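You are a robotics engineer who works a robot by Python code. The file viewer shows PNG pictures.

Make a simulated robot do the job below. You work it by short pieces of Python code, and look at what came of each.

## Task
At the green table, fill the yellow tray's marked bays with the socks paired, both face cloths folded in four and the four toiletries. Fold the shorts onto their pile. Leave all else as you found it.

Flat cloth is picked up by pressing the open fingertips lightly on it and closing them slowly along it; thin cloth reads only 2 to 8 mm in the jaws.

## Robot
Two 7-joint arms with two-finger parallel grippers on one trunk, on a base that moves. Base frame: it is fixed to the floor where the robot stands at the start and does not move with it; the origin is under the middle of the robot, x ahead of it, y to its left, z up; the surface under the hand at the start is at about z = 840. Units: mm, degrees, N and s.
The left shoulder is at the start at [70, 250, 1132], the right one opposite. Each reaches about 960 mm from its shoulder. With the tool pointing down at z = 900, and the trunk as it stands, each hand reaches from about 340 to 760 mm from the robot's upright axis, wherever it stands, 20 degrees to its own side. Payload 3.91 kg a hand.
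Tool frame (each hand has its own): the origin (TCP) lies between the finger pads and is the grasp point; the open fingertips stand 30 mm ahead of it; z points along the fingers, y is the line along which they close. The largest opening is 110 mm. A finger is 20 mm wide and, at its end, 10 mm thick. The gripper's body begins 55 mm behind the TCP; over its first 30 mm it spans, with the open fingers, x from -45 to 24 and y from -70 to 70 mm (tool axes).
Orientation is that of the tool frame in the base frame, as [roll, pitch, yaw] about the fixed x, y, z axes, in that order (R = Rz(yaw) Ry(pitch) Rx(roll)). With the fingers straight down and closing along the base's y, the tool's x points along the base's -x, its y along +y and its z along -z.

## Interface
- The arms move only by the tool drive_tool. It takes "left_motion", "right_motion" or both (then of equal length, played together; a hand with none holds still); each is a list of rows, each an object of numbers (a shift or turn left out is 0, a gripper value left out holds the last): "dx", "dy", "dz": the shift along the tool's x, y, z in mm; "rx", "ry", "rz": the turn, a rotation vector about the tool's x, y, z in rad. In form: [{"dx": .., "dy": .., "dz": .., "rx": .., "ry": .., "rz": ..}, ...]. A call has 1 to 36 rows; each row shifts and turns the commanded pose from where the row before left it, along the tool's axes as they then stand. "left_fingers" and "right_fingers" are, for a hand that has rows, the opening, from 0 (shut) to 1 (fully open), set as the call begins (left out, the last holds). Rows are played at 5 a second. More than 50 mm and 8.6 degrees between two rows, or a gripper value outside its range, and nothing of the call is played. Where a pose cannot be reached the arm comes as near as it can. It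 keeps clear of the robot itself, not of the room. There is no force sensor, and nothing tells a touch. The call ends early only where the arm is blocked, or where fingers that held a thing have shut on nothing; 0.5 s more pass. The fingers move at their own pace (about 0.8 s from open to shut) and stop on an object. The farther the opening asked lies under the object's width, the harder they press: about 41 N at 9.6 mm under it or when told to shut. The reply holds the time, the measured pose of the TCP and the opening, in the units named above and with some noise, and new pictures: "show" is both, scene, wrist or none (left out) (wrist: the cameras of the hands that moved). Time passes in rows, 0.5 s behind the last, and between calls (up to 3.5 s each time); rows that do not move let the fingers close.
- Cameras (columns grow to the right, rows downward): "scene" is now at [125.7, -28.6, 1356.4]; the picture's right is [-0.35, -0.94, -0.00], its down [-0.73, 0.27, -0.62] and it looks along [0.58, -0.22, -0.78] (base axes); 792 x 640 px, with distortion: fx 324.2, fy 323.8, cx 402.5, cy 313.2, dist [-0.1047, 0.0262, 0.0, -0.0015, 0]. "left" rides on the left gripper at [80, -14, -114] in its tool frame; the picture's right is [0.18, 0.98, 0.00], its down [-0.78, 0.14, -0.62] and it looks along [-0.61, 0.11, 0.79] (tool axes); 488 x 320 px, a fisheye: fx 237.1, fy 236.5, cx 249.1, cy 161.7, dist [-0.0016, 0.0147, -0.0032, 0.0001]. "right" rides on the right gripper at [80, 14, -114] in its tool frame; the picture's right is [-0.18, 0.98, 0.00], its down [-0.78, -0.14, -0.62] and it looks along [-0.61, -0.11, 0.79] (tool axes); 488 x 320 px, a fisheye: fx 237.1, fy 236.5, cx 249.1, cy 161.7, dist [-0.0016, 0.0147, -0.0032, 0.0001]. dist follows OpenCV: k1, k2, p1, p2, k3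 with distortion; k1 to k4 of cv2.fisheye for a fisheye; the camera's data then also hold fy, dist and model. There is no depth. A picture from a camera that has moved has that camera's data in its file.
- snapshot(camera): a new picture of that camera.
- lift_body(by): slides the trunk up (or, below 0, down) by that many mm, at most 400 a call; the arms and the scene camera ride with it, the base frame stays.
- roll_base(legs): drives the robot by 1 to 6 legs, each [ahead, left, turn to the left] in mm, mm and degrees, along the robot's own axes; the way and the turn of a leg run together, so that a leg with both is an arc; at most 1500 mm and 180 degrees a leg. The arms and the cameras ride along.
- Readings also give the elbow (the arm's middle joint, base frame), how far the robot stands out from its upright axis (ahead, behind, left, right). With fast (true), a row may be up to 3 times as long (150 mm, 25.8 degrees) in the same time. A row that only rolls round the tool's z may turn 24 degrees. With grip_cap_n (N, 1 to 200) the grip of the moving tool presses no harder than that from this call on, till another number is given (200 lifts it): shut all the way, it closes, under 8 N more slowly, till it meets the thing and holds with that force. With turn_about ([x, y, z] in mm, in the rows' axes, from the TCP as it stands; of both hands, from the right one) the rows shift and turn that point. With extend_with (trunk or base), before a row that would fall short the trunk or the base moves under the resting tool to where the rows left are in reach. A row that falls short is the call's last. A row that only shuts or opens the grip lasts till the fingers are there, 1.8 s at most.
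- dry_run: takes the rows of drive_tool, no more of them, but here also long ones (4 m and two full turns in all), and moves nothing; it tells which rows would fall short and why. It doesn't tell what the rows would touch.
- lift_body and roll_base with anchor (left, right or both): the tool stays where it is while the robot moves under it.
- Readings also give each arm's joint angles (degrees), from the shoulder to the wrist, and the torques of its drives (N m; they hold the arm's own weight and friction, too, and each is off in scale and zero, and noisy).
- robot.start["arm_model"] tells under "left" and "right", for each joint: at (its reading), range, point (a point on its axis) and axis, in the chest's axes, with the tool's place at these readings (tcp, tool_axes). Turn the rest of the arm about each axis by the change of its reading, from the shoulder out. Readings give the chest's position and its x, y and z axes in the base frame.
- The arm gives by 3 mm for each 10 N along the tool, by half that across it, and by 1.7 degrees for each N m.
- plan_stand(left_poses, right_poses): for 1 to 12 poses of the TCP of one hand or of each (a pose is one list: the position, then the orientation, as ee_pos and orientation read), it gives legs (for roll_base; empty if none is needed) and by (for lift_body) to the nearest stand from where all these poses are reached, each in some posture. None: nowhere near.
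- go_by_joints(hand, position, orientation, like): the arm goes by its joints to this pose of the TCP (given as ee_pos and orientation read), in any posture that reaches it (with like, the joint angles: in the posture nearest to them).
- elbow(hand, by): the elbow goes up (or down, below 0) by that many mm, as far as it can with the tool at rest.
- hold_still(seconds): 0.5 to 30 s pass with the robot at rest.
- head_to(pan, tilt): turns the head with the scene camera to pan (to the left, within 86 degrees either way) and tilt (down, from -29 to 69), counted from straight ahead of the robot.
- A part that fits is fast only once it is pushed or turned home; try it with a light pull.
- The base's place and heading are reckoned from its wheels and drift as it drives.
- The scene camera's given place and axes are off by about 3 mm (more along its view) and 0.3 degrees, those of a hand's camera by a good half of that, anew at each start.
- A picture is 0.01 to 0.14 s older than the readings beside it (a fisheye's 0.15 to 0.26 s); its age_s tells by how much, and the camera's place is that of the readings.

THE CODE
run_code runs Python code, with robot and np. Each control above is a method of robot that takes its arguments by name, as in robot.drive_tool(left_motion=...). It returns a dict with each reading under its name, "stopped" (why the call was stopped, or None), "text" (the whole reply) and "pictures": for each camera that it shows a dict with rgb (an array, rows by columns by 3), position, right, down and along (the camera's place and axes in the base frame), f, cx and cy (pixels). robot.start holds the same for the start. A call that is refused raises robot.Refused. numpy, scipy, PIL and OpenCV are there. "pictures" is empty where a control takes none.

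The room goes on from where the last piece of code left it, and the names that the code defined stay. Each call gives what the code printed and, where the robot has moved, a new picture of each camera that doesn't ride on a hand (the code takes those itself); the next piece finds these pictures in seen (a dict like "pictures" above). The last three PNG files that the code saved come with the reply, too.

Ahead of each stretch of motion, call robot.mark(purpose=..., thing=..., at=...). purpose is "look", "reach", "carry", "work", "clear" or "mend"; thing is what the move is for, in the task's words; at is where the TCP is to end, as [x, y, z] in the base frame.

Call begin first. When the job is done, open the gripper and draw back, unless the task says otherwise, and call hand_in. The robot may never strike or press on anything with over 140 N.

Request:
begin()

```text
The code runs in /workdir/runs/start0.
time_s: 0.0
left_ee_pos: [500.7, -49.0, 1053.2]
left_orientation: [179.9, 0.0, 179.6]
left_grip_width: 110.0
left_joint angles: [100.2, 12.8, -84.7, 98.8, 100.9, -95.9, 86.7]
left_joint torques: [27.38, 2.61, 8.04, 0.47, -0.01, 0.14, 0.12]
left_elbow: [458.0, 319.1, 1204.0]
right_ee_pos: [439.4, -379.9, 1069.3]
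right_orientation: [-179.8, -0.1, -179.9]
right_grip_width: 110.0
right_joint angles: [127.4, 74.7, -110.1, 122.1, -73.7, 98.7, -133.2]
right_joint torques: [11.48, -9.07, 8.39, -2.24, 0.06, 0.06, -0.01]
right_elbow: [171.9, -631.0, 1201.0]
trunk travel left (down, up): [-567.0, 373.0]
robot x, y, heading: [0.2, -0.0, -0.2]
stands out: [550.0, 290.0, 380.0, 710.0]
chest position: [4.1, -1.8, 1131.5]
chest axes: [[1.0, 0.0, -0.0035], [0.0, 1.0, 0.0016], [0.0035, -0.0016, 1.0]]
head pan, tilt: [-20.4, 51.3]
at 0 s; pictures: scene
```

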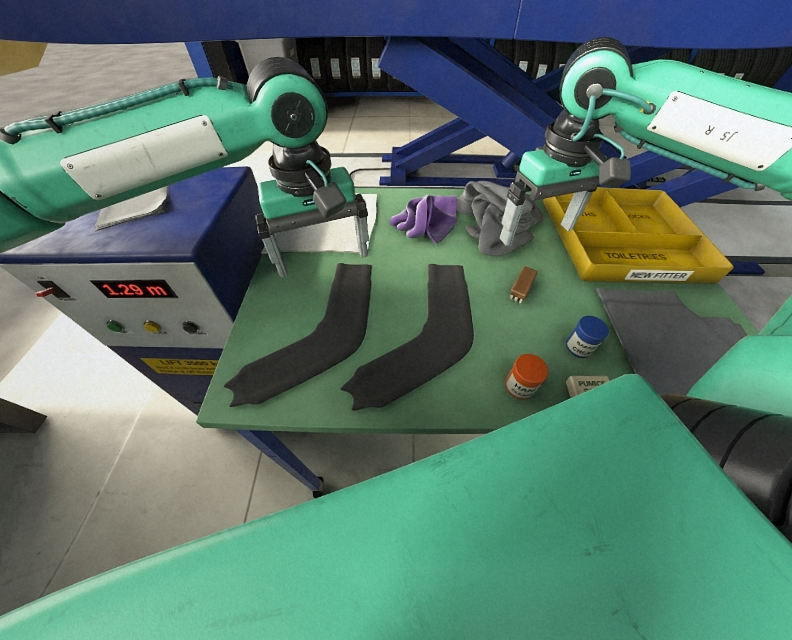

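```python
import cv2, json
from PIL import Image
print(robot.start.keys())
print(robot.start['text'] if 'text' in robot.start else '')
print(robot.start['arm_model'])
def save(p,name,scale=1,crop=None):
    im=p['rgb'] if isinstance(p,dict) else p
    if crop: im=im[crop[1]:crop[3],crop[0]:crop[2]]
    im=cv2.resize(im,None,fx=scale,fy=scale,interpolation=cv2.INTER_CUBIC)
    Image.fromarray(im).save(name)
S={}
for c in ['scene','left','right']:
    r=robot.snapshot(camera=c)
    S[c]=r['pictures'][c]
    print({k:v for k,v in S[c].items() if k!='rgb'})
save(S['scene'],'s.png',2.5,(180,150,792,450))
save(S['left'],'l.png',2.5)
save(S['right'],'r.png',2.5)
```

```text
dict_keys(['stopped', 'text', 'time_s', 'left_ee_pos', 'left_orientation', 'left_grip_width', 'left_joint angles', 'left_joint torques', 'left_elbow', 'right_ee_pos', 'right_orientation', 'right_grip_width', 'right_joint angles', 'right_joint torques', 'right_elbow', 'trunk travel left (down, up)', 'robot x, y, heading', 'stands out', 'chest position', 'chest axes', 'head pan, tilt', 'pictures', 'arm_model'])
time_s: 0.0
left_ee_pos: [500.7, -49.0, 1053.2]
left_orientation: [179.9, 0.0, 179.6]
left_grip_width: 110.0
left_joint angles: [100.2, 12.8, -84.7, 98.8, 100.9, -95.9, 86.7]
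left_joint torques: [27.38, 2.61, 8.04, 0.47, -0.01, 0.14, 0.12]
left_elbow: [458.0, 319.1, 1204.0]
right_ee_pos: [439.4, -379.9, 1069.3]
right_orientation: [-179.8, -0.1, -179.9]
right_grip_width: 110.0
right_joint angles: [127.4, 74.7, -110.1, 122.1, -73.7, 98.7, -133.2]
right_joint torques: [11.48, -9.07, 8.39, -2.24, 0.06, 0.06, -0.01]
right_elbow: [171.9, -631.0, 1201.0]
trunk travel left (down, up): [-567.0, 373.0]
robot x, y, heading: [0.2, -0.0, -0.2]
stands out: [550.0, 290.0, 380.0, 710.0]
chest position: [4.1, -1.8, 1131.5]
chest axes: [[1.0, 0.0, -0.0035], [0.0, 1.0, 0.0016], [0.0035, -0.0016, 1.0]]
head pan, tilt: [-20.4, 51.3]
{'left': {'at': [100.21, 12.75, -84.67, 98.77, 100.88, -95.85, 86.68], 'range': [[-66.0, 170.0], [-23.0, 147.0], [-147.0, 147.0], [2.0, 144.0], [-164.0, 164.0], [-115.0, 115.0], [-172.0, 172.0]], 'point': [[66.1, 176.2, 0.3], [66.1, 251.8, 0.2], [181.2, 278.3, 21.3], [453.8, 320.8, 73.2], [479.4, 204.6, 89.4], [492.1, -45.3, 115.6], [492.5, -45.4, 60.6]], 'axis': [[0.0, -1.0, 0.0016], [-0.1807, 0.0016, 0.9835], [-0.9593, -0.221, -0.1759], [0.2001, -0.0921, -0.9754], [-0.0508, 0.9933, -0.1042], [-0.9986, -0.0517, -0.0064], [-0.0065, 0.002, 1.0]], 'slides': [False, False, False, False, False, False, False], 'tcp': [493.4, -45.7, -74.4], 'tool_axes': [[-1.0, 0.0062, -0.0065], [0.0063, 1.0, -0.0019], [0.0065, -0.002, -1.0]]}, 'right': {'at': [127.35, 74.72, -110.13, 122.14, -73.7, 98.71, -133.2], 'range': [[-66.0, 170.0], [-23.0, 147.0], [-147.0, 147.0], [2.0, 144.0], [-164.0, 164.0], [-115.0, 115.0], [-172.0, 172.0]], 'point': [[66.1, -172.6, 0.8], [66.1, -248.2, 1.0], [91.2, -363.9, 20.4], [168.2, -629.0, 71.4], [261.5, -557.1, 94.8], [431.2, -375.2, 132.5], [431.4, -375.6, 77.5]], 'axis': [[0.0, -1.0, 0.0016], [0.6094, -0.0013, -0.7928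], [0.2089, -0.9644, 0.1621], [-0.3089, 0.0922, 0.9466], [0.6745, 0.7229, 0.1497], [-0.7303, 0.6831, -0.0083], [0.0049, -0.0069, -1.0]], 'slides': [False, False, False, False, False, False, False], 'tcp': [432.1, -376.5, -57.5], 'tool_axes': [[-1.0, -0.0019, -0.0049], [-0.0019, 1.0, -0.0069], [0.0049, -0.0069, -1.0]]}}
{'position': array([ 125.7,  -28.6, 1356.4]), 'right': array([-3.477e-01, -9.376e-01, -3.000e-04]), 'down': array([-0.7338,  0.2723, -0.6224]), 'along': array([ 0.5837, -0.2162, -0.7827]), 'f': 324.2, 'cx': 402.5, 'cy': 313.2, 'fy': 323.8, 'dist': array([-0.1047,  0.0262,  0.    , -0.0015,  0.    ]), 'model': 'radial', 'age_s': 0.049}
{'position': array([ 421.4,  -64.1, 1166.2]), 'right': array([-0.1733,  0.9849,  0.0011]), 'down': array([0.7763, 0.136 , 0.6155]), 'along': array([ 0.606 ,  0.1075, -0.7881]), 'f': 237.1, 'cx': 249.1, 'cy': 161.7, 'fy': 236.5, 'dist': array([-0.0016,  0.0147, -0.0032,  0.0001]), 'model': 'fisheye', 'age_s': 0.23}
{'position': array([ 359.6, -364.9, 1183.7]), 'right': array([ 0.175 ,  0.9845, -0.0042]), 'down': array([ 0.777 , -0.1355,  0.6147]), 'along': array([ 0.6046, -0.1108, -0.7887]), 'f': 237.1, 'cx': 249.1, 'cy': 161.7, 'fy': 236.5, 'dist': array([-0.0016,  0.0147, -0.0032,  0.0001]), 'model': 'fisheye', 'age_s': 0.238}
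at 0 s; pictures: s.png, l.png, r.png
```

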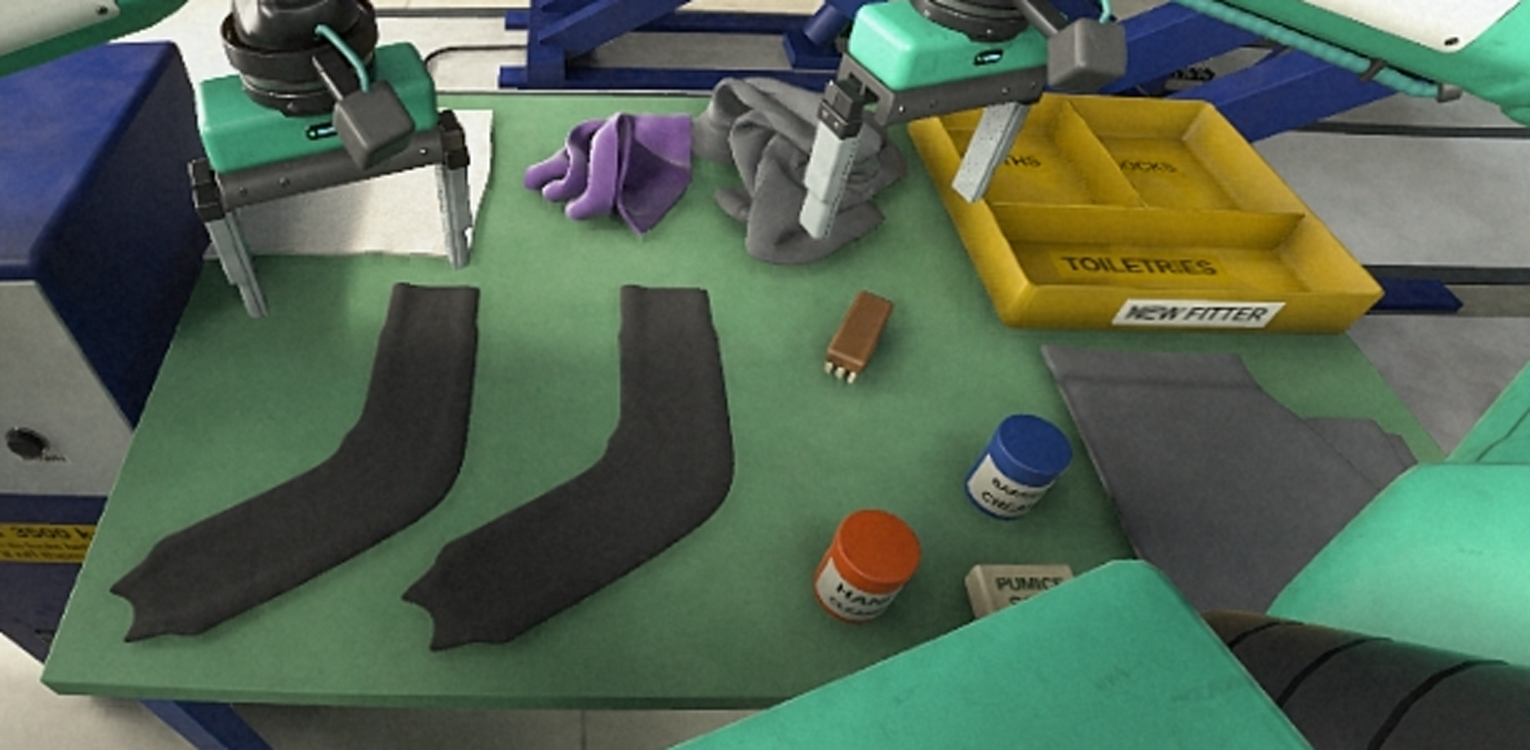

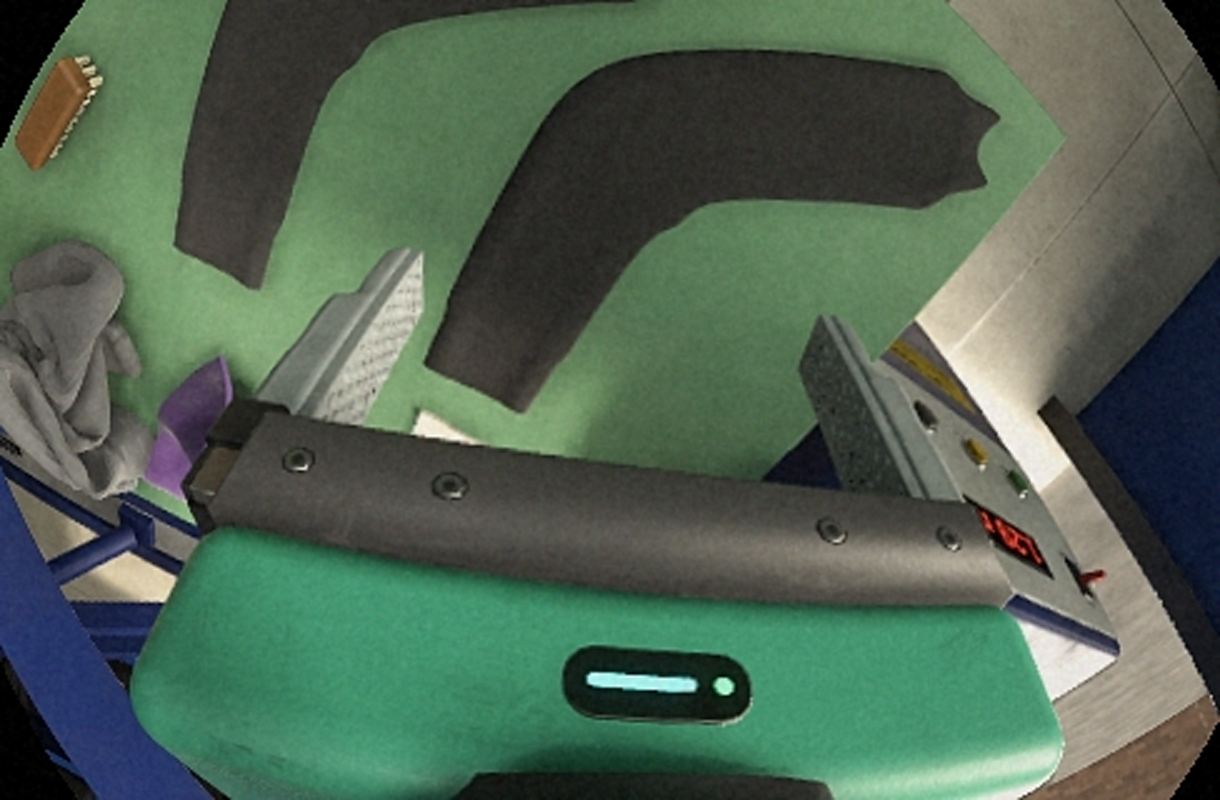

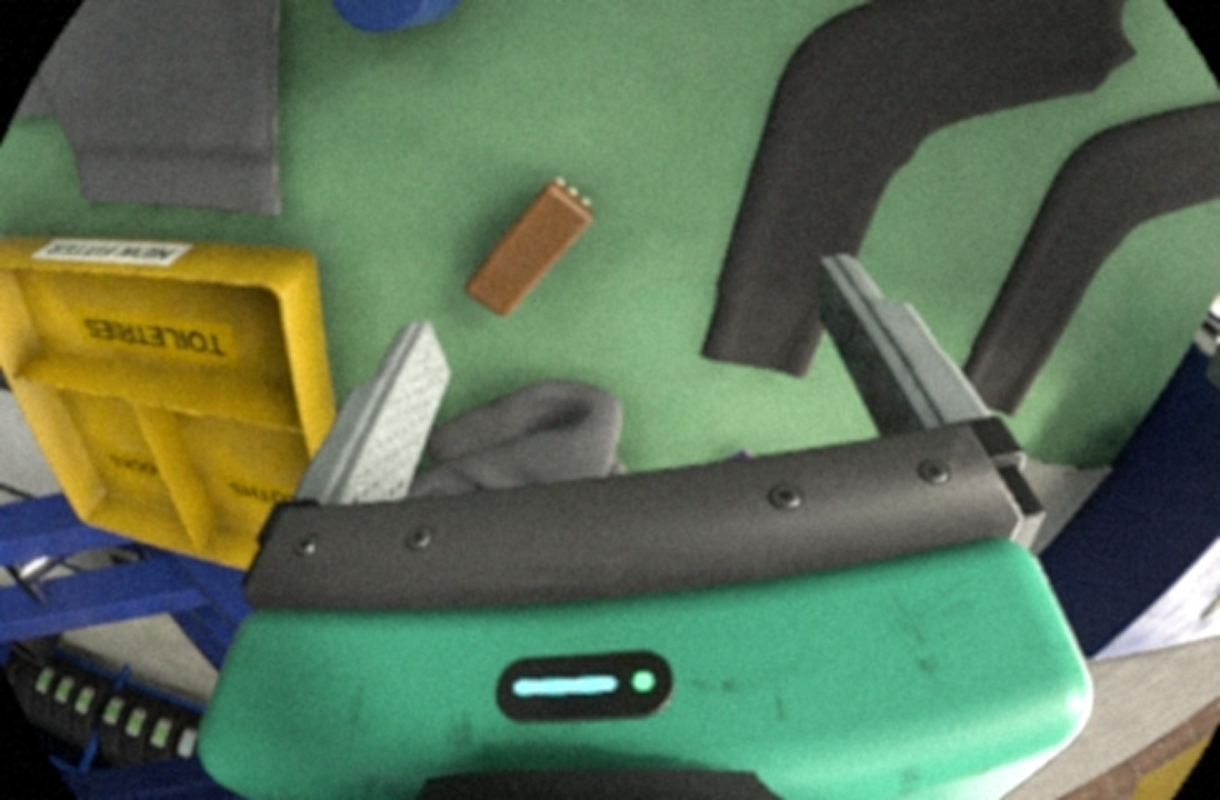

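```python
from scipy.spatial.transform import Rotation as Rot
def proj(p,P):
    P=np.asarray(P,float); sh=P.shape[:-1]; P=P.reshape(-1,3)-p['position']
    X=P@p['right'];Y=P@p['down'];Z=P@p['along']
    d=p['dist']
    if p['model']=='fisheye':
        r=np.hypot(X,Y); th=np.arctan2(r,Z)
        td=th*(1+d[0]*th**2+d[1]*th**4+d[2]*th**6+d[3]*th**8)
        u=p['f']*td*X/np.maximum(r,1e-9)+p['cx']; v=p['fy']*td*Y/np.maximum(r,1e-9)+p['cy']
        bad=th>1.5
    else:
        x=X/Z;y=Y/Z;r2=x*x+y*y
        k=1+d[0]*r2+d[1]*r2**2+d[4]*r2**3
        u=p['f']*(x*k+2*d[2]*x*y+d[3]*(r2+2*x*x))+p['cx']; v=p['fy']*(y*k+d[2]*(r2+2*y*y)+2*d[3]*x*y)+p['cy']
        bad=(Z<=0)|(r2>5)
    u[bad]=-1e4;v[bad]=-1e4
    return np.stack([u,v],-1).reshape(sh+(2,))
def ray(p,uv):
    K=np.array([[p['f'],0,p['cx']],[0,p['fy'],p['cy']],[0,0,1]])
    uv=np.asarray(uv,float).reshape(-1,1,2)
    if p['model']=='fisheye': n=cv2.fisheye.undistortPoints(uv,K,np.array(p['dist'],float))
    else: n=cv2.undistortPointsIter(uv,K,np.array(p['dist'],float),None,None,(3,100,1e-9))
    n=n.reshape(-1,2)
    d=n[:,:1]*p['right']+n[:,1:]*p['down']+p['along']
    return d/np.linalg.norm(d,axis=1,keepdims=True)
def onz(p,uv,z=840):
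    d=ray(p,uv); t=(z-p['position'][2])/d[:,2]
    return p['position']+d*t[:,None]
def tri(obs):
    A=np.zeros((3,3));b=np.zeros(3)
    for p,uv in obs:
        d=ray(p,uv)[0];M=np.eye(3)-np.outer(d,d);A+=M;b+=M@p['position']
    X=np.linalg.solve(A,b)
    return X,[np.round(proj(p,X[None])[0]-uv,1) for p,uv in obs]
def top(p,name=None,z=840,xr=(100,800),yr=(-900,250),s=1.3,grid=50,gain=1.0):
    # image up = +x, image left=+y
    xs=xr[1]-np.arange(int((xr[1]-xr[0])*s))/s; ys=yr[1]-np.arange(int((yr[1]-yr[0])*s))/s
    Y,X=np.meshgrid(ys,xs)
    uv=proj(p,np.stack([X,Y,np.full_like(X,z)],-1)).astype(np.float32)
    im=cv2.remap(p['rgb'],uv[...,0],uv[...,1],cv2.INTER_CUBIC)
    if gain!=1: im=(255*(im/255.)**(1/gain)).astype(np.uint8)
    if grid:
        o=im.copy()
        for x in np.arange(np.ceil(xr[0]/grid)*grid,xr[1],grid):
            r=int((xr[1]-x)*s);cv2.line(o,(0,r),(im.shape[1],r),(255,255,255),1)
        for y in np.arange(np.ceil(yr[0]/grid)*grid,yr[1],grid):
            c=int((yr[1]-y)*s);cv2.line(o,(c,0),(c,im.shape[0]),(255,255,255),1)
        im=cv2.addWeighted(o,.25,im,.75,0)
        for x in np.arange(np.ceil(xr[0]/grid)*grid,xr[1],grid):
            r=int((xr[1]-x)*s);cv2.putText(im,'%d'%x,(2,r),0,.4,(255,255,0),1)
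        for y in np.arange(np.ceil(yr[0]/grid)*grid,yr[1],grid):
            c=int((yr[1]-y)*s);cv2.putText(im,'%d'%y,(c-12,12),0,.4,(255,255,0),1)
    if name: Image.fromarray(im).save(name)
    return im
top(S['scene'],'s.png',xr=(-100,850),yr=(-1000,250),s=1.2)
top(S['left'],'l.png',xr=(-100,850),yr=(-1000,250),s=1.2)
top(S['right'],'r.png',xr=(-100,850),yr=(-1000,250),s=1.2)
```

```text
at 0 s; pictures: s.png, l.png, r.png
```

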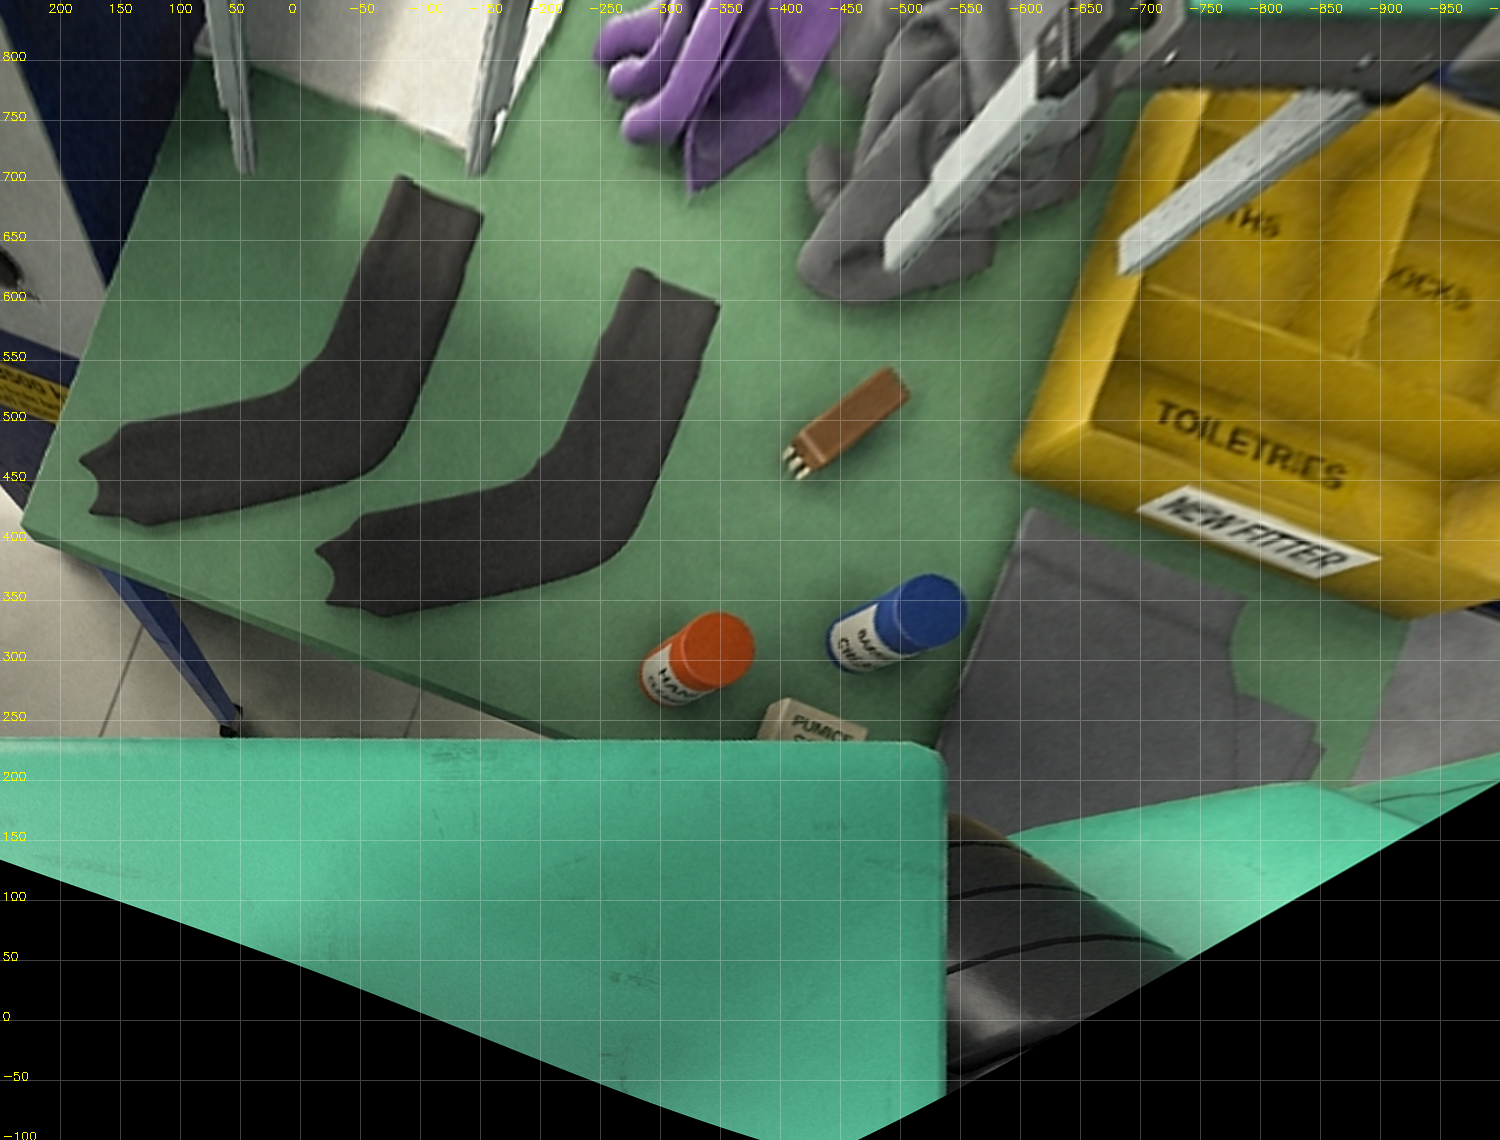

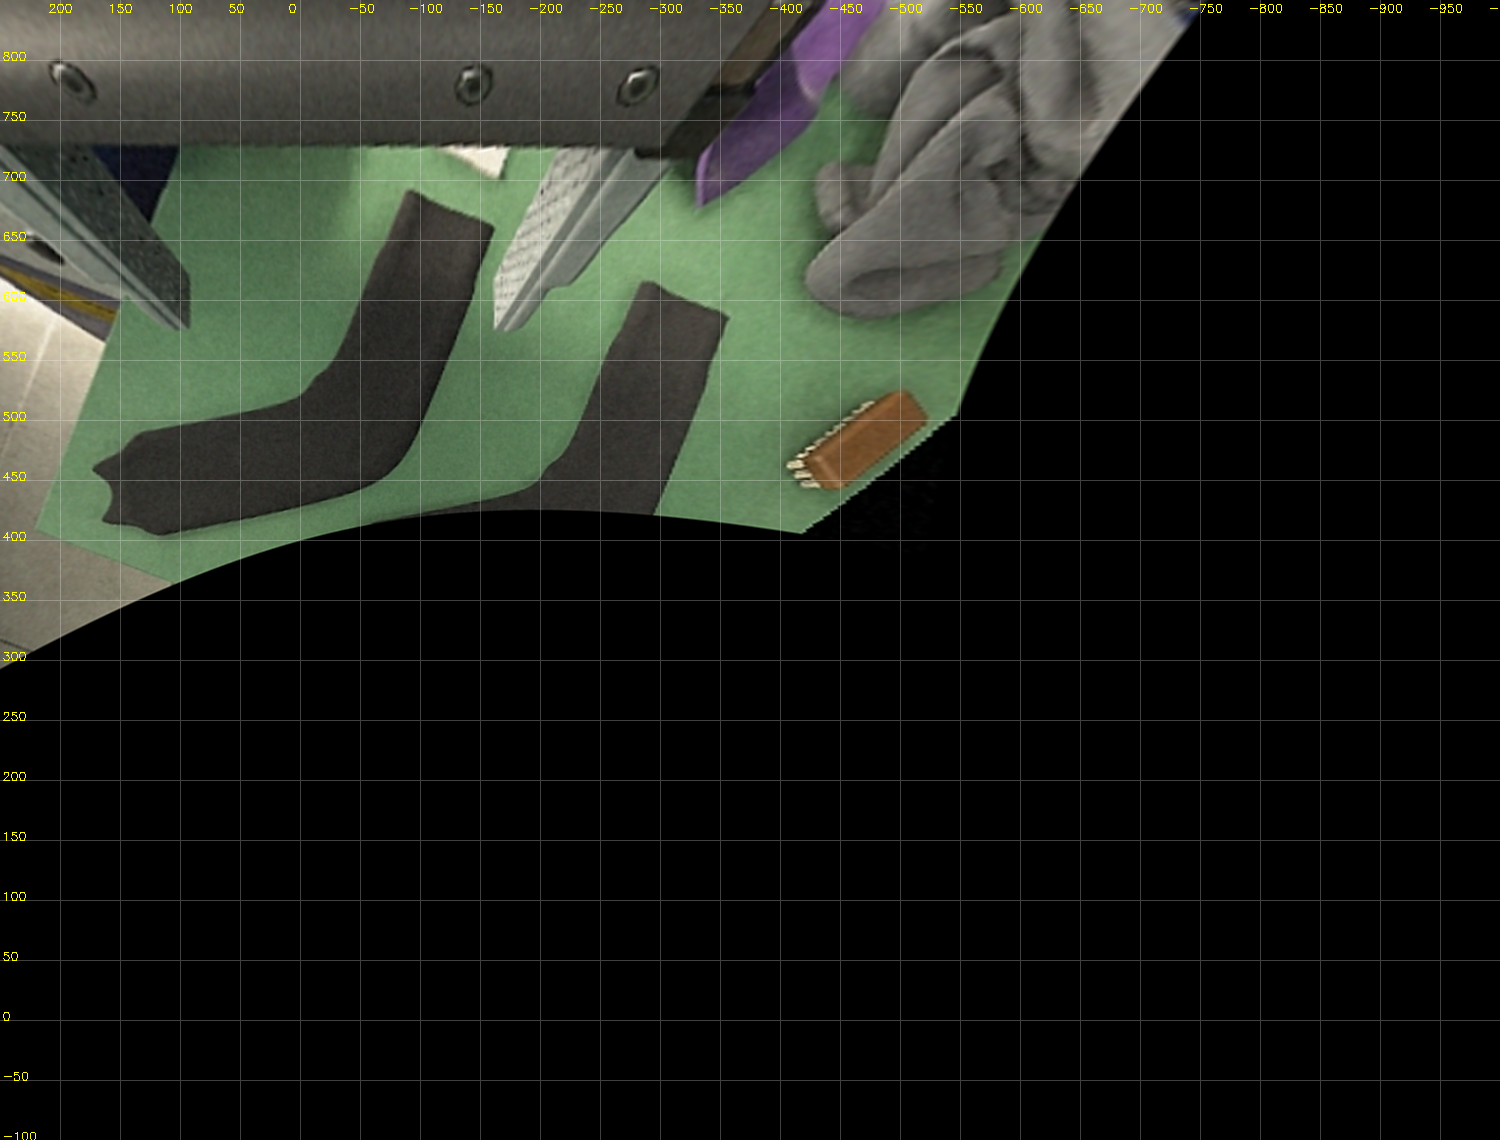

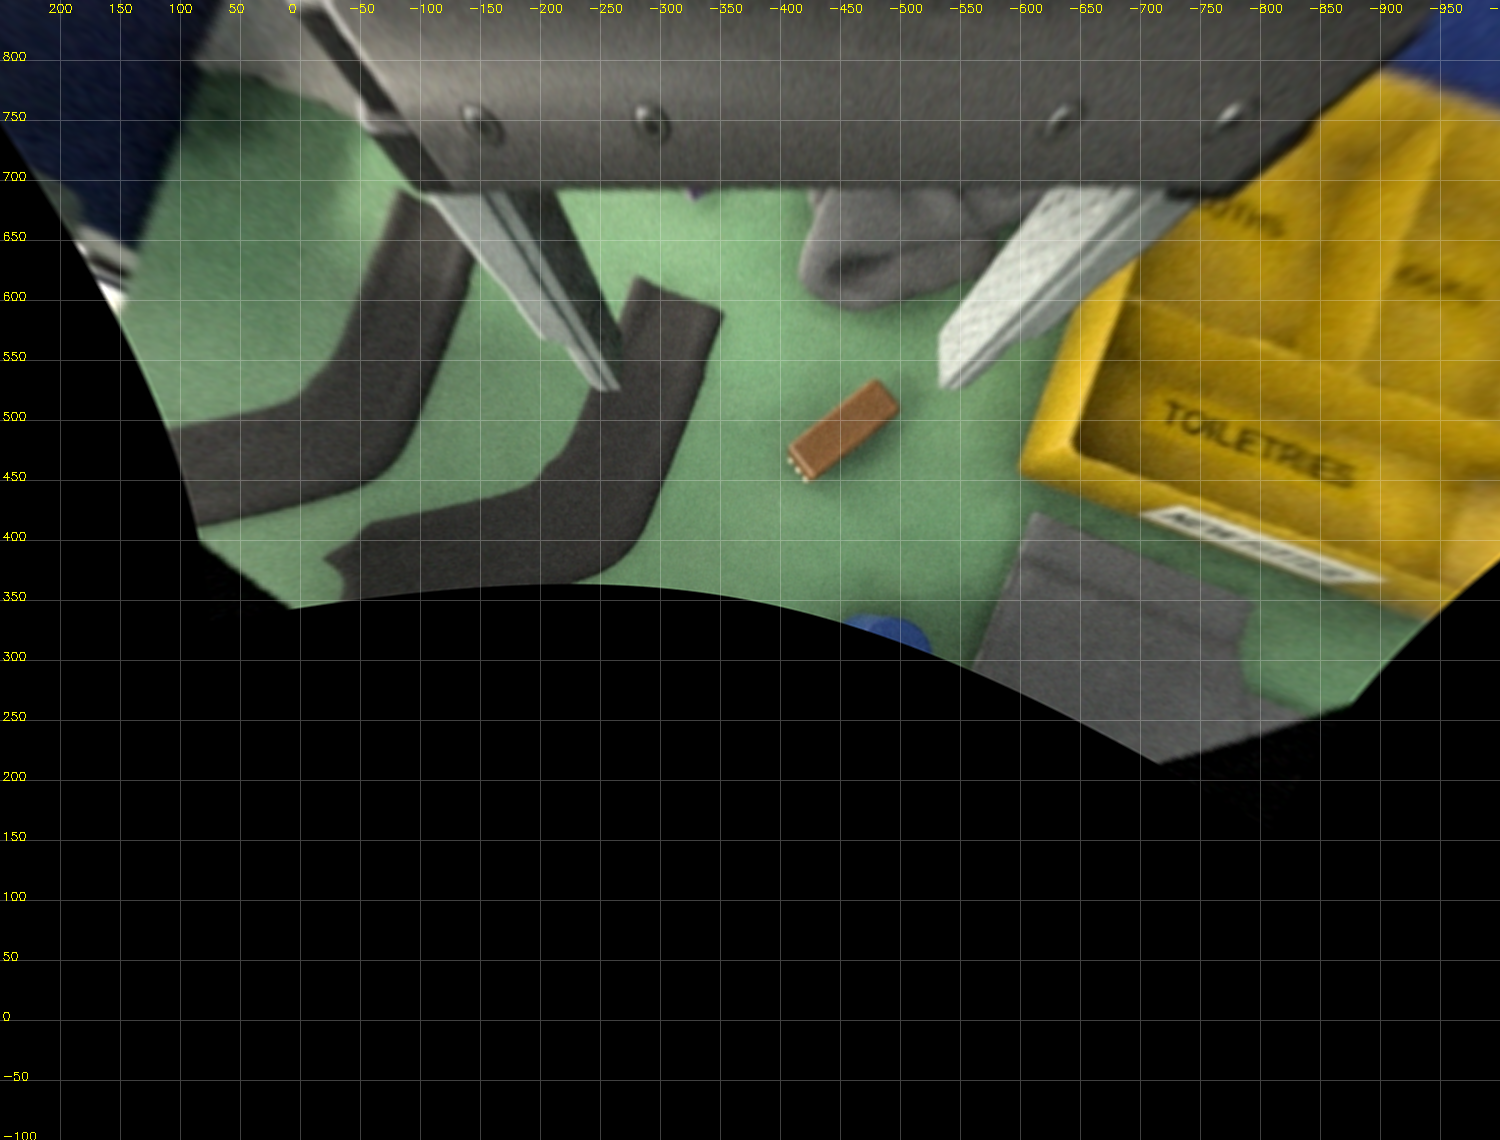

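```python
TH=np.radians(-21.1)
RT=np.array([[np.cos(TH),-np.sin(TH),0],[np.sin(TH),np.cos(TH),0],[0,0,1]])
def T2B(P): return np.asarray(P,float)@RT.T
def B2T(P): return np.asarray(P,float)@RT
def top(p,name=None,z=840,xr=(250,1100),yr=(-800,420),s=1.2,grid=50,gain=1.0):
    xs=xr[1]-np.arange(int((xr[1]-xr[0])*s))/s; ys=yr[1]-np.arange(int((yr[1]-yr[0])*s))/s
    Y,X=np.meshgrid(ys,xs)
    uv=proj(p,T2B(np.stack([X,Y,np.full_like(X,z)],-1))).astype(np.float32)
    im=cv2.remap(p['rgb'],uv[...,0],uv[...,1],cv2.INTER_CUBIC)
    if gain!=1: im=(255*(im/255.)**(1/gain)).astype(np.uint8)
    if grid:
        o=im.copy()
        for x in np.arange(np.ceil(xr[0]/grid)*grid,xr[1],grid):
            r=int((xr[1]-x)*s);cv2.line(o,(0,r),(im.shape[1],r),(255,255,255),1)
        for y in np.arange(np.ceil(yr[0]/grid)*grid,yr[1],grid):
            c=int((yr[1]-y)*s);cv2.line(o,(c,0),(c,im.shape[0]),(255,255,255),1)
        im=cv2.addWeighted(o,.22,im,.78,0)
        for x in np.arange(np.ceil(xr[0]/grid)*grid,xr[1],grid):
            r=int((xr[1]-x)*s);cv2.putText(im,'%d'%x,(2,r),0,.45,(255,255,0),1)
        for y in np.arange(np.ceil(yr[0]/grid)*grid,yr[1],grid):
            c=int((yr[1]-y)*s);cv2.putText(im,'%d'%y,(c-14,12),0,.45,(255,255,0),1)
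    if name: Image.fromarray(im).save(name)
    return im
top(S['scene'],'s.png')
def sc(x,y): return np.array([180+(x+.5)/2.5-.5,150+(y+.5)/2.5-.5])
def hc(x,y): return np.array([(x+.5)/2.5-.5,(y+.5)/2.5-.5])
for o in [[(S['scene'],sc(621,286)),(S['left'],hc(262,289)),(S['right'],hc(805,376))],
          [(S['scene'],sc(708,290)),(S['left'],hc(174,244)),(S['right'],hc(702,355))],
          [(S['scene'],sc(394,284)),(S['left'],hc(526,413)),(S['right'],hc(1014,415))],
          [(S['scene'],sc(401,596)),(S['right'],hc(1137,52))],
          [(S['scene'],sc(110,589)),(S['left'],hc(987,185))],
          [(S['scene'],sc(41,681)),(S['left'],hc(1065,140))],
          [(S['scene'],sc(1043,346)),(S['right'],hc(279,213))],
          [(S['scene'],sc(642,236)),(S['left'],hc(224,355))],
          ]:
    X,e=tri(o);print(X.round(1),B2T(X).round(1),e)
save(S['scene'],'r.png',2)
```

```text
[ 615.4 -277.3  846.3] [674.  -37.2 846.3] [array([2. , 1.2]), array([0.6, 2.1]), array([1.2, 0.2])]
[ 584.7 -349.9  846.6] [ 671.5 -116.   846.6] [array([1.6, 0.8]), array([0.4, 1.6]), array([ 1.2, -0.1])]
[688.8 -83.2 846.9] [672.6 170.3 846.9] [array([2.2, 1.6]), array([1.6, 1.6]), array([0.5, 0.9])]
[388.  -14.1 839.8] [367.1 126.5 839.8] [array([1.7, 2.1]), array([1.3, 2.4])]
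[462.7 178.9 841.3] [367.2 333.4 841.3] [array([2.7, 1.1]), array([2.1, 2.4])]
[412.5 231.5 834.1] [301.5 364.5 834.1] [array([2.4, 1. ]), array([1.6, 1.9])]
[ 423.4 -608.1  842.6] [ 614.  -414.9  842.6] [array([0.8, 0. ]), array([0.9, 0.3])]
[ 659.1 -311.2  864. ] [726.9 -53.1 864. ] [array([-0.1,  0.3]), array([-0.4,  0.3])]
at 0 s; pictures: s.png, r.png
```

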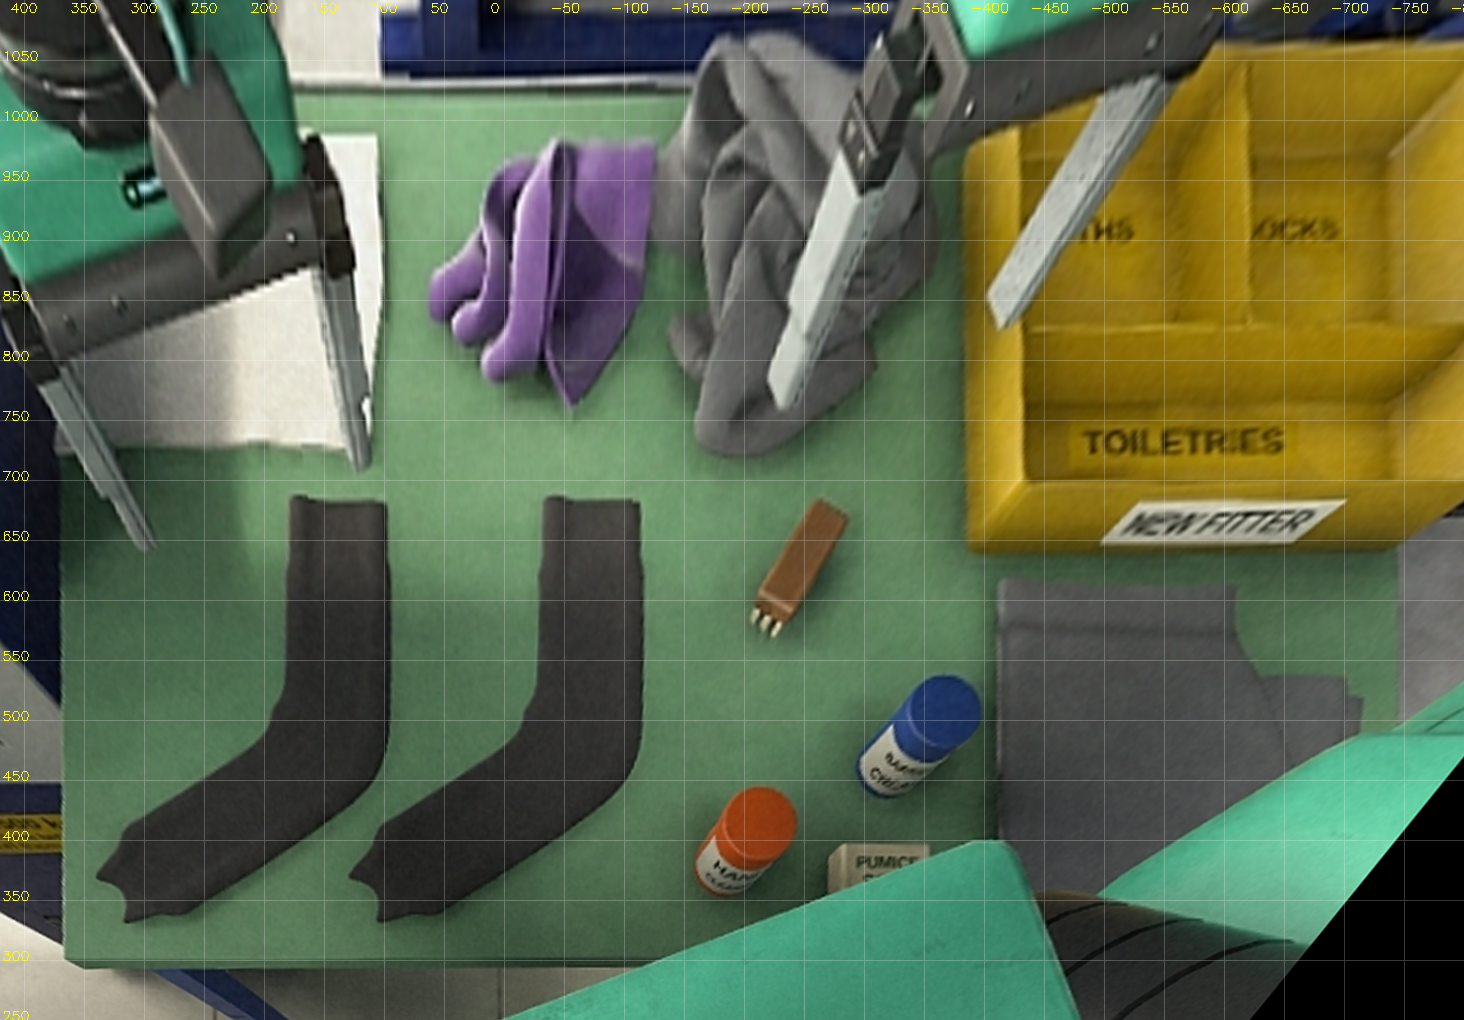

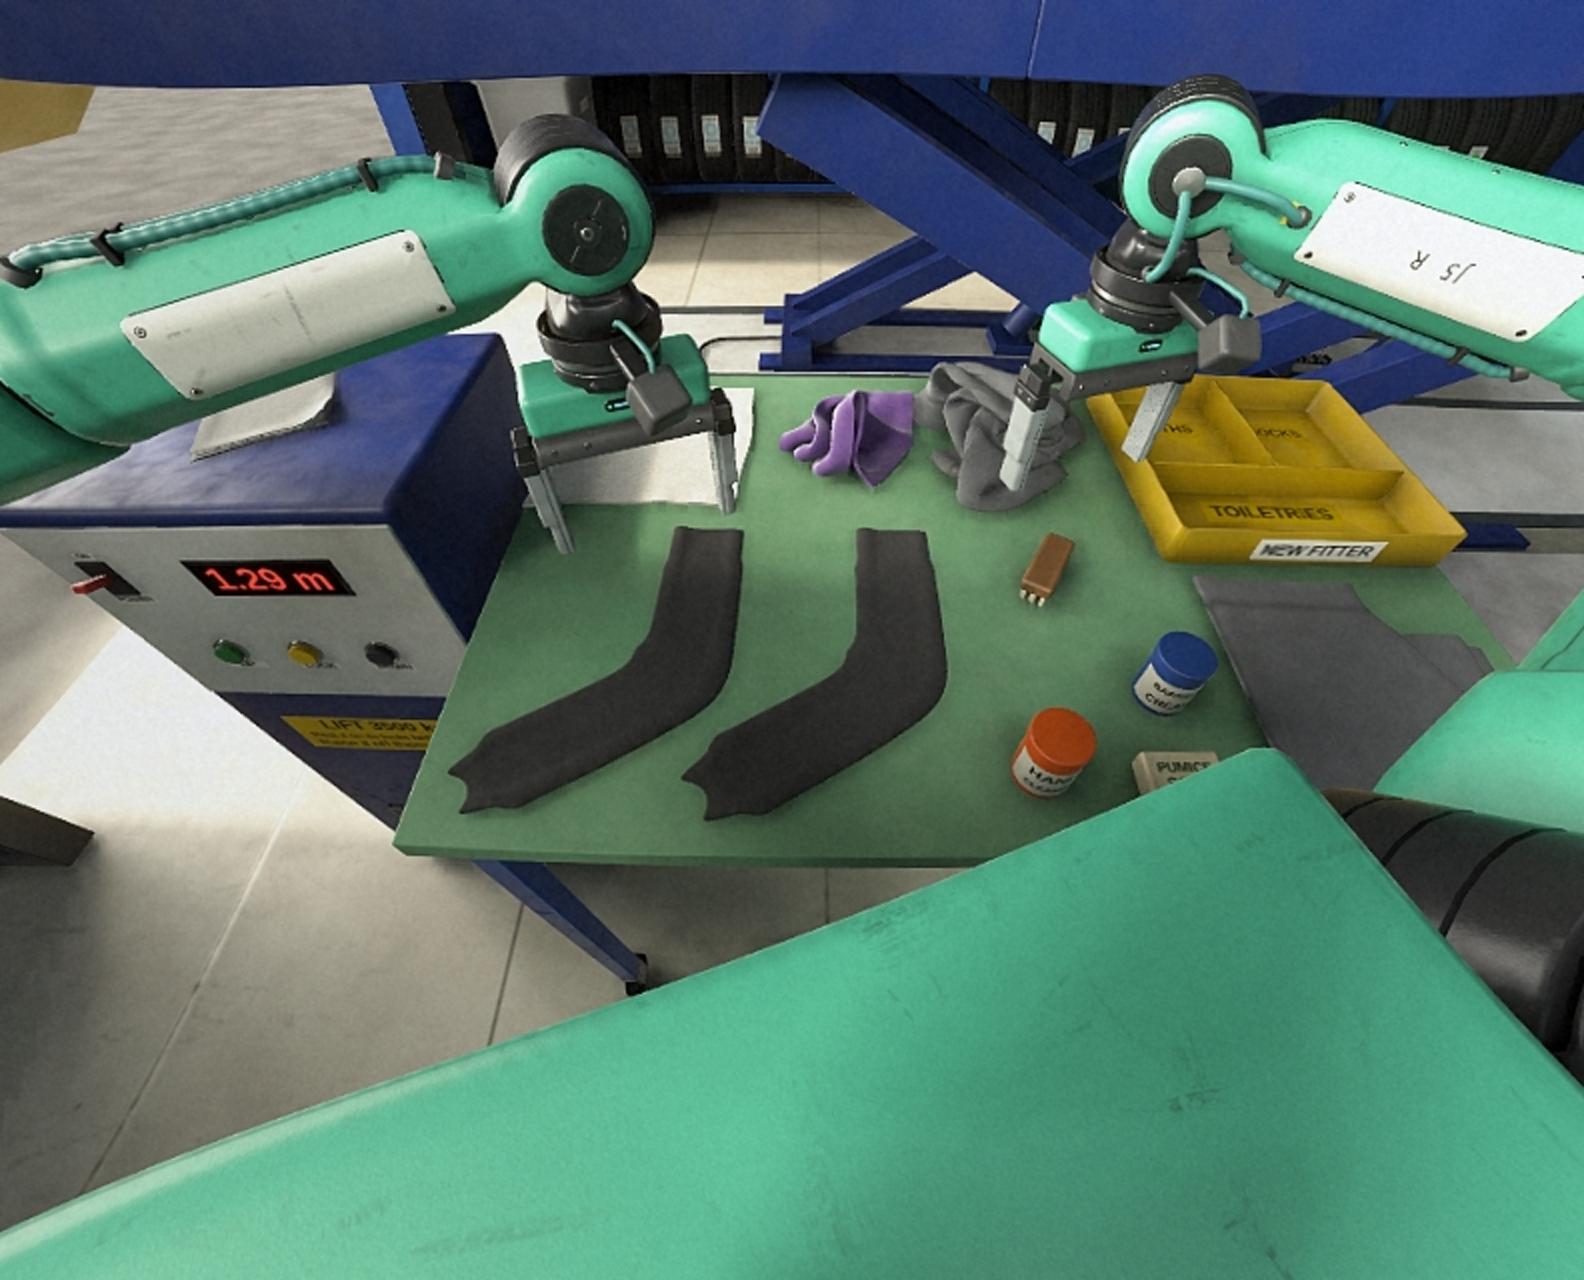

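```python
from scipy.optimize import least_squares
AM=robot.start['arm_model']
def fk(h,q,full=False):
    m=AM[h]; R=np.eye(3); t=np.zeros(3); pts=[]
    for i in range(7):
        a=np.array(m['axis'][i]);a=a/np.linalg.norm(a);p=np.array(m['point'][i])
        pts.append(R@p+t)
        Ri=Rot.from_rotvec(a*np.radians(q[i]-m['at'][i])).as_matrix()
        t=t+R@(p-Ri@p); R=R@Ri
    P=R@np.array(m['tcp'])+t; Rt=R@np.array(m['tool_axes']).T
    return (P,Rt,np.array(pts)) if full else (P,Rt)
print(fk('left',AM['left']['at']))
def ik(h,P,R,q0=None):
    m=AM[h]; q0=np.array(m['at'] if q0 is None else q0,float); rg=np.array(m['range'])
    def f(q):
        p,r=fk(h,q); return np.r_[p-P,200*Rot.from_matrix(r@R.T).as_rotvec(),0.01*(q-q0)]
    s=least_squares(f,np.clip(q0,rg[:,0]+3.1,rg[:,1]-3.1),bounds=(rg[:,0]+3,rg[:,1]-3),max_nfev=60)
    return s.x,np.linalg.norm(s.fun[:6])
R0=np.diag([-1.,1,-1])
def Rtool(yaw=0,tilt=0,tdir=0):
    # fingers down, closing along y at yaw 0; tilt: fingers lean so tips point toward heading tdir
    ax=np.array([np.sin(np.radians(tdir)),-np.cos(np.radians(tdir)),0])
    return Rot.from_rotvec(ax*np.radians(tilt)).as_matrix()@Rot.from_euler('z',yaw,degrees=True).as_matrix()@R0
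print(Rtool(0,30,0)[:,2])
for x in [700,750,780,800,830,860]:
  print(x,[ (y,round(ik('right',np.array([x,y,868-1131.5]),Rtool())[1])) for y in [150,0,-150,-250,-400,-500]])
r=robot.dry_run(right_motion=[dict(dx=-330,dy=130,dz=150)]);print(r['text'])
r=robot.dry_run(right_motion=[dict(dx=-400,dy=130,dz=150)]);print(r['text'])
r=robot.dry_run(right_motion=[dict(dx=160,dy=130,dz=150)]);print(r['text'])
print(r.keys())
```

```text
(array([493.4, -45.7, -74.4]), array([[-1.    ,  0.0063,  0.0065],
       [ 0.0062,  1.    , -0.002 ],
       [-0.0065, -0.0019, -1.    ]]))
[ 0.5        0.        -0.8660254]
700 [(150, 0), (0, 0), (-150, 0), (-250, 0), (-400, 0), (-500, 3)]
750 [(150, 22), (0, 0), (-150, 0), (-250, 0), (-400, 0), (-500, 20)]
780 [(150, 40), (0, 0), (-150, 0), (-250, 0), (-400, 2), (-500, 32)]
800 [(150, 52), (0, 5), (-150, 0), (-250, 0), (-400, 12), (-500, 41)]
830 [(150, 70), (0, 26), (-150, 2), (-250, 2), (-400, 28), (-500, 55)]
860 [(150, 90), (0, 47), (-150, 24), (-250, 23), (-400, 45), (-500, 71)]
every row is in reach
every row is in reach
right hand would fall short: row 1 (row 1: joint 4 at its end (1 is at the shoulder); short by 99.0 mm and 0.0 degrees; the last pose is in reach with the trunk moved by 200.0 mm; with extend_with the robot looks for a place from which the rows are in reach)
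dict_keys(['stopped', 'text', 'right hand would fall short', 'pictures'])
at 0 s; pictures: scene
```

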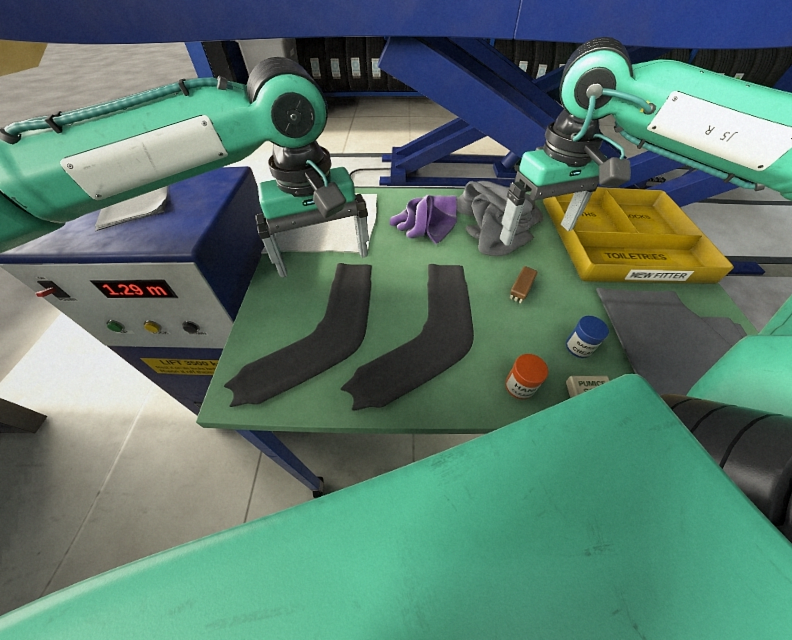

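```python
robot.mark(purpose="look",thing="room to the right of the table and the shorts' pile",at=[439,-380,1069])
r=robot.head_to(pan=-72,tilt=42)
S['right_look']=r['pictures']['scene']
print(r['text'])
top(S['right_look'],'s.png')
```

```text
time_s: 1.6
left_ee_pos: [500.6, -49.2, 1053.4]
left_orientation: [179.9, -0.1, 179.6]
left_grip_width: 110.0
left_joint angles: [100.2, 12.7, -84.7, 98.7, 100.9, -95.9, 86.7]
left_joint torques: [27.44, 2.32, 7.57, 0.77, -0.02, 0.21, 0.16]
left_elbow: [458.0, 319.1, 1204.0]
right_ee_pos: [439.3, -380.0, 1069.1]
right_orientation: [-179.8, -0.2, -179.9]
right_grip_width: 110.0
right_joint angles: [127.3, 74.8, -110.1, 122.1, -73.7, 98.7, -133.2]
right_joint torques: [11.66, -9.34, 8.48, -2.42, 0.05, 0.02, -0.01]
right_elbow: [171.9, -631.0, 1201.0]
trunk travel left (down, up): [-567.0, 373.0]
robot x, y, heading: [0.2, -0.0, -0.2]
stands out: [550.0, 290.0, 380.0, 710.0]
chest position: [4.1, -1.8, 1131.5]
chest axes: [[1.0, 0.0, -0.0034], [0.0, 1.0, 0.0016], [0.0034, -0.0016, 1.0]]
head pan, tilt: [-71.9, 42.1]
at 2 s; pictures: scene, s.png
```

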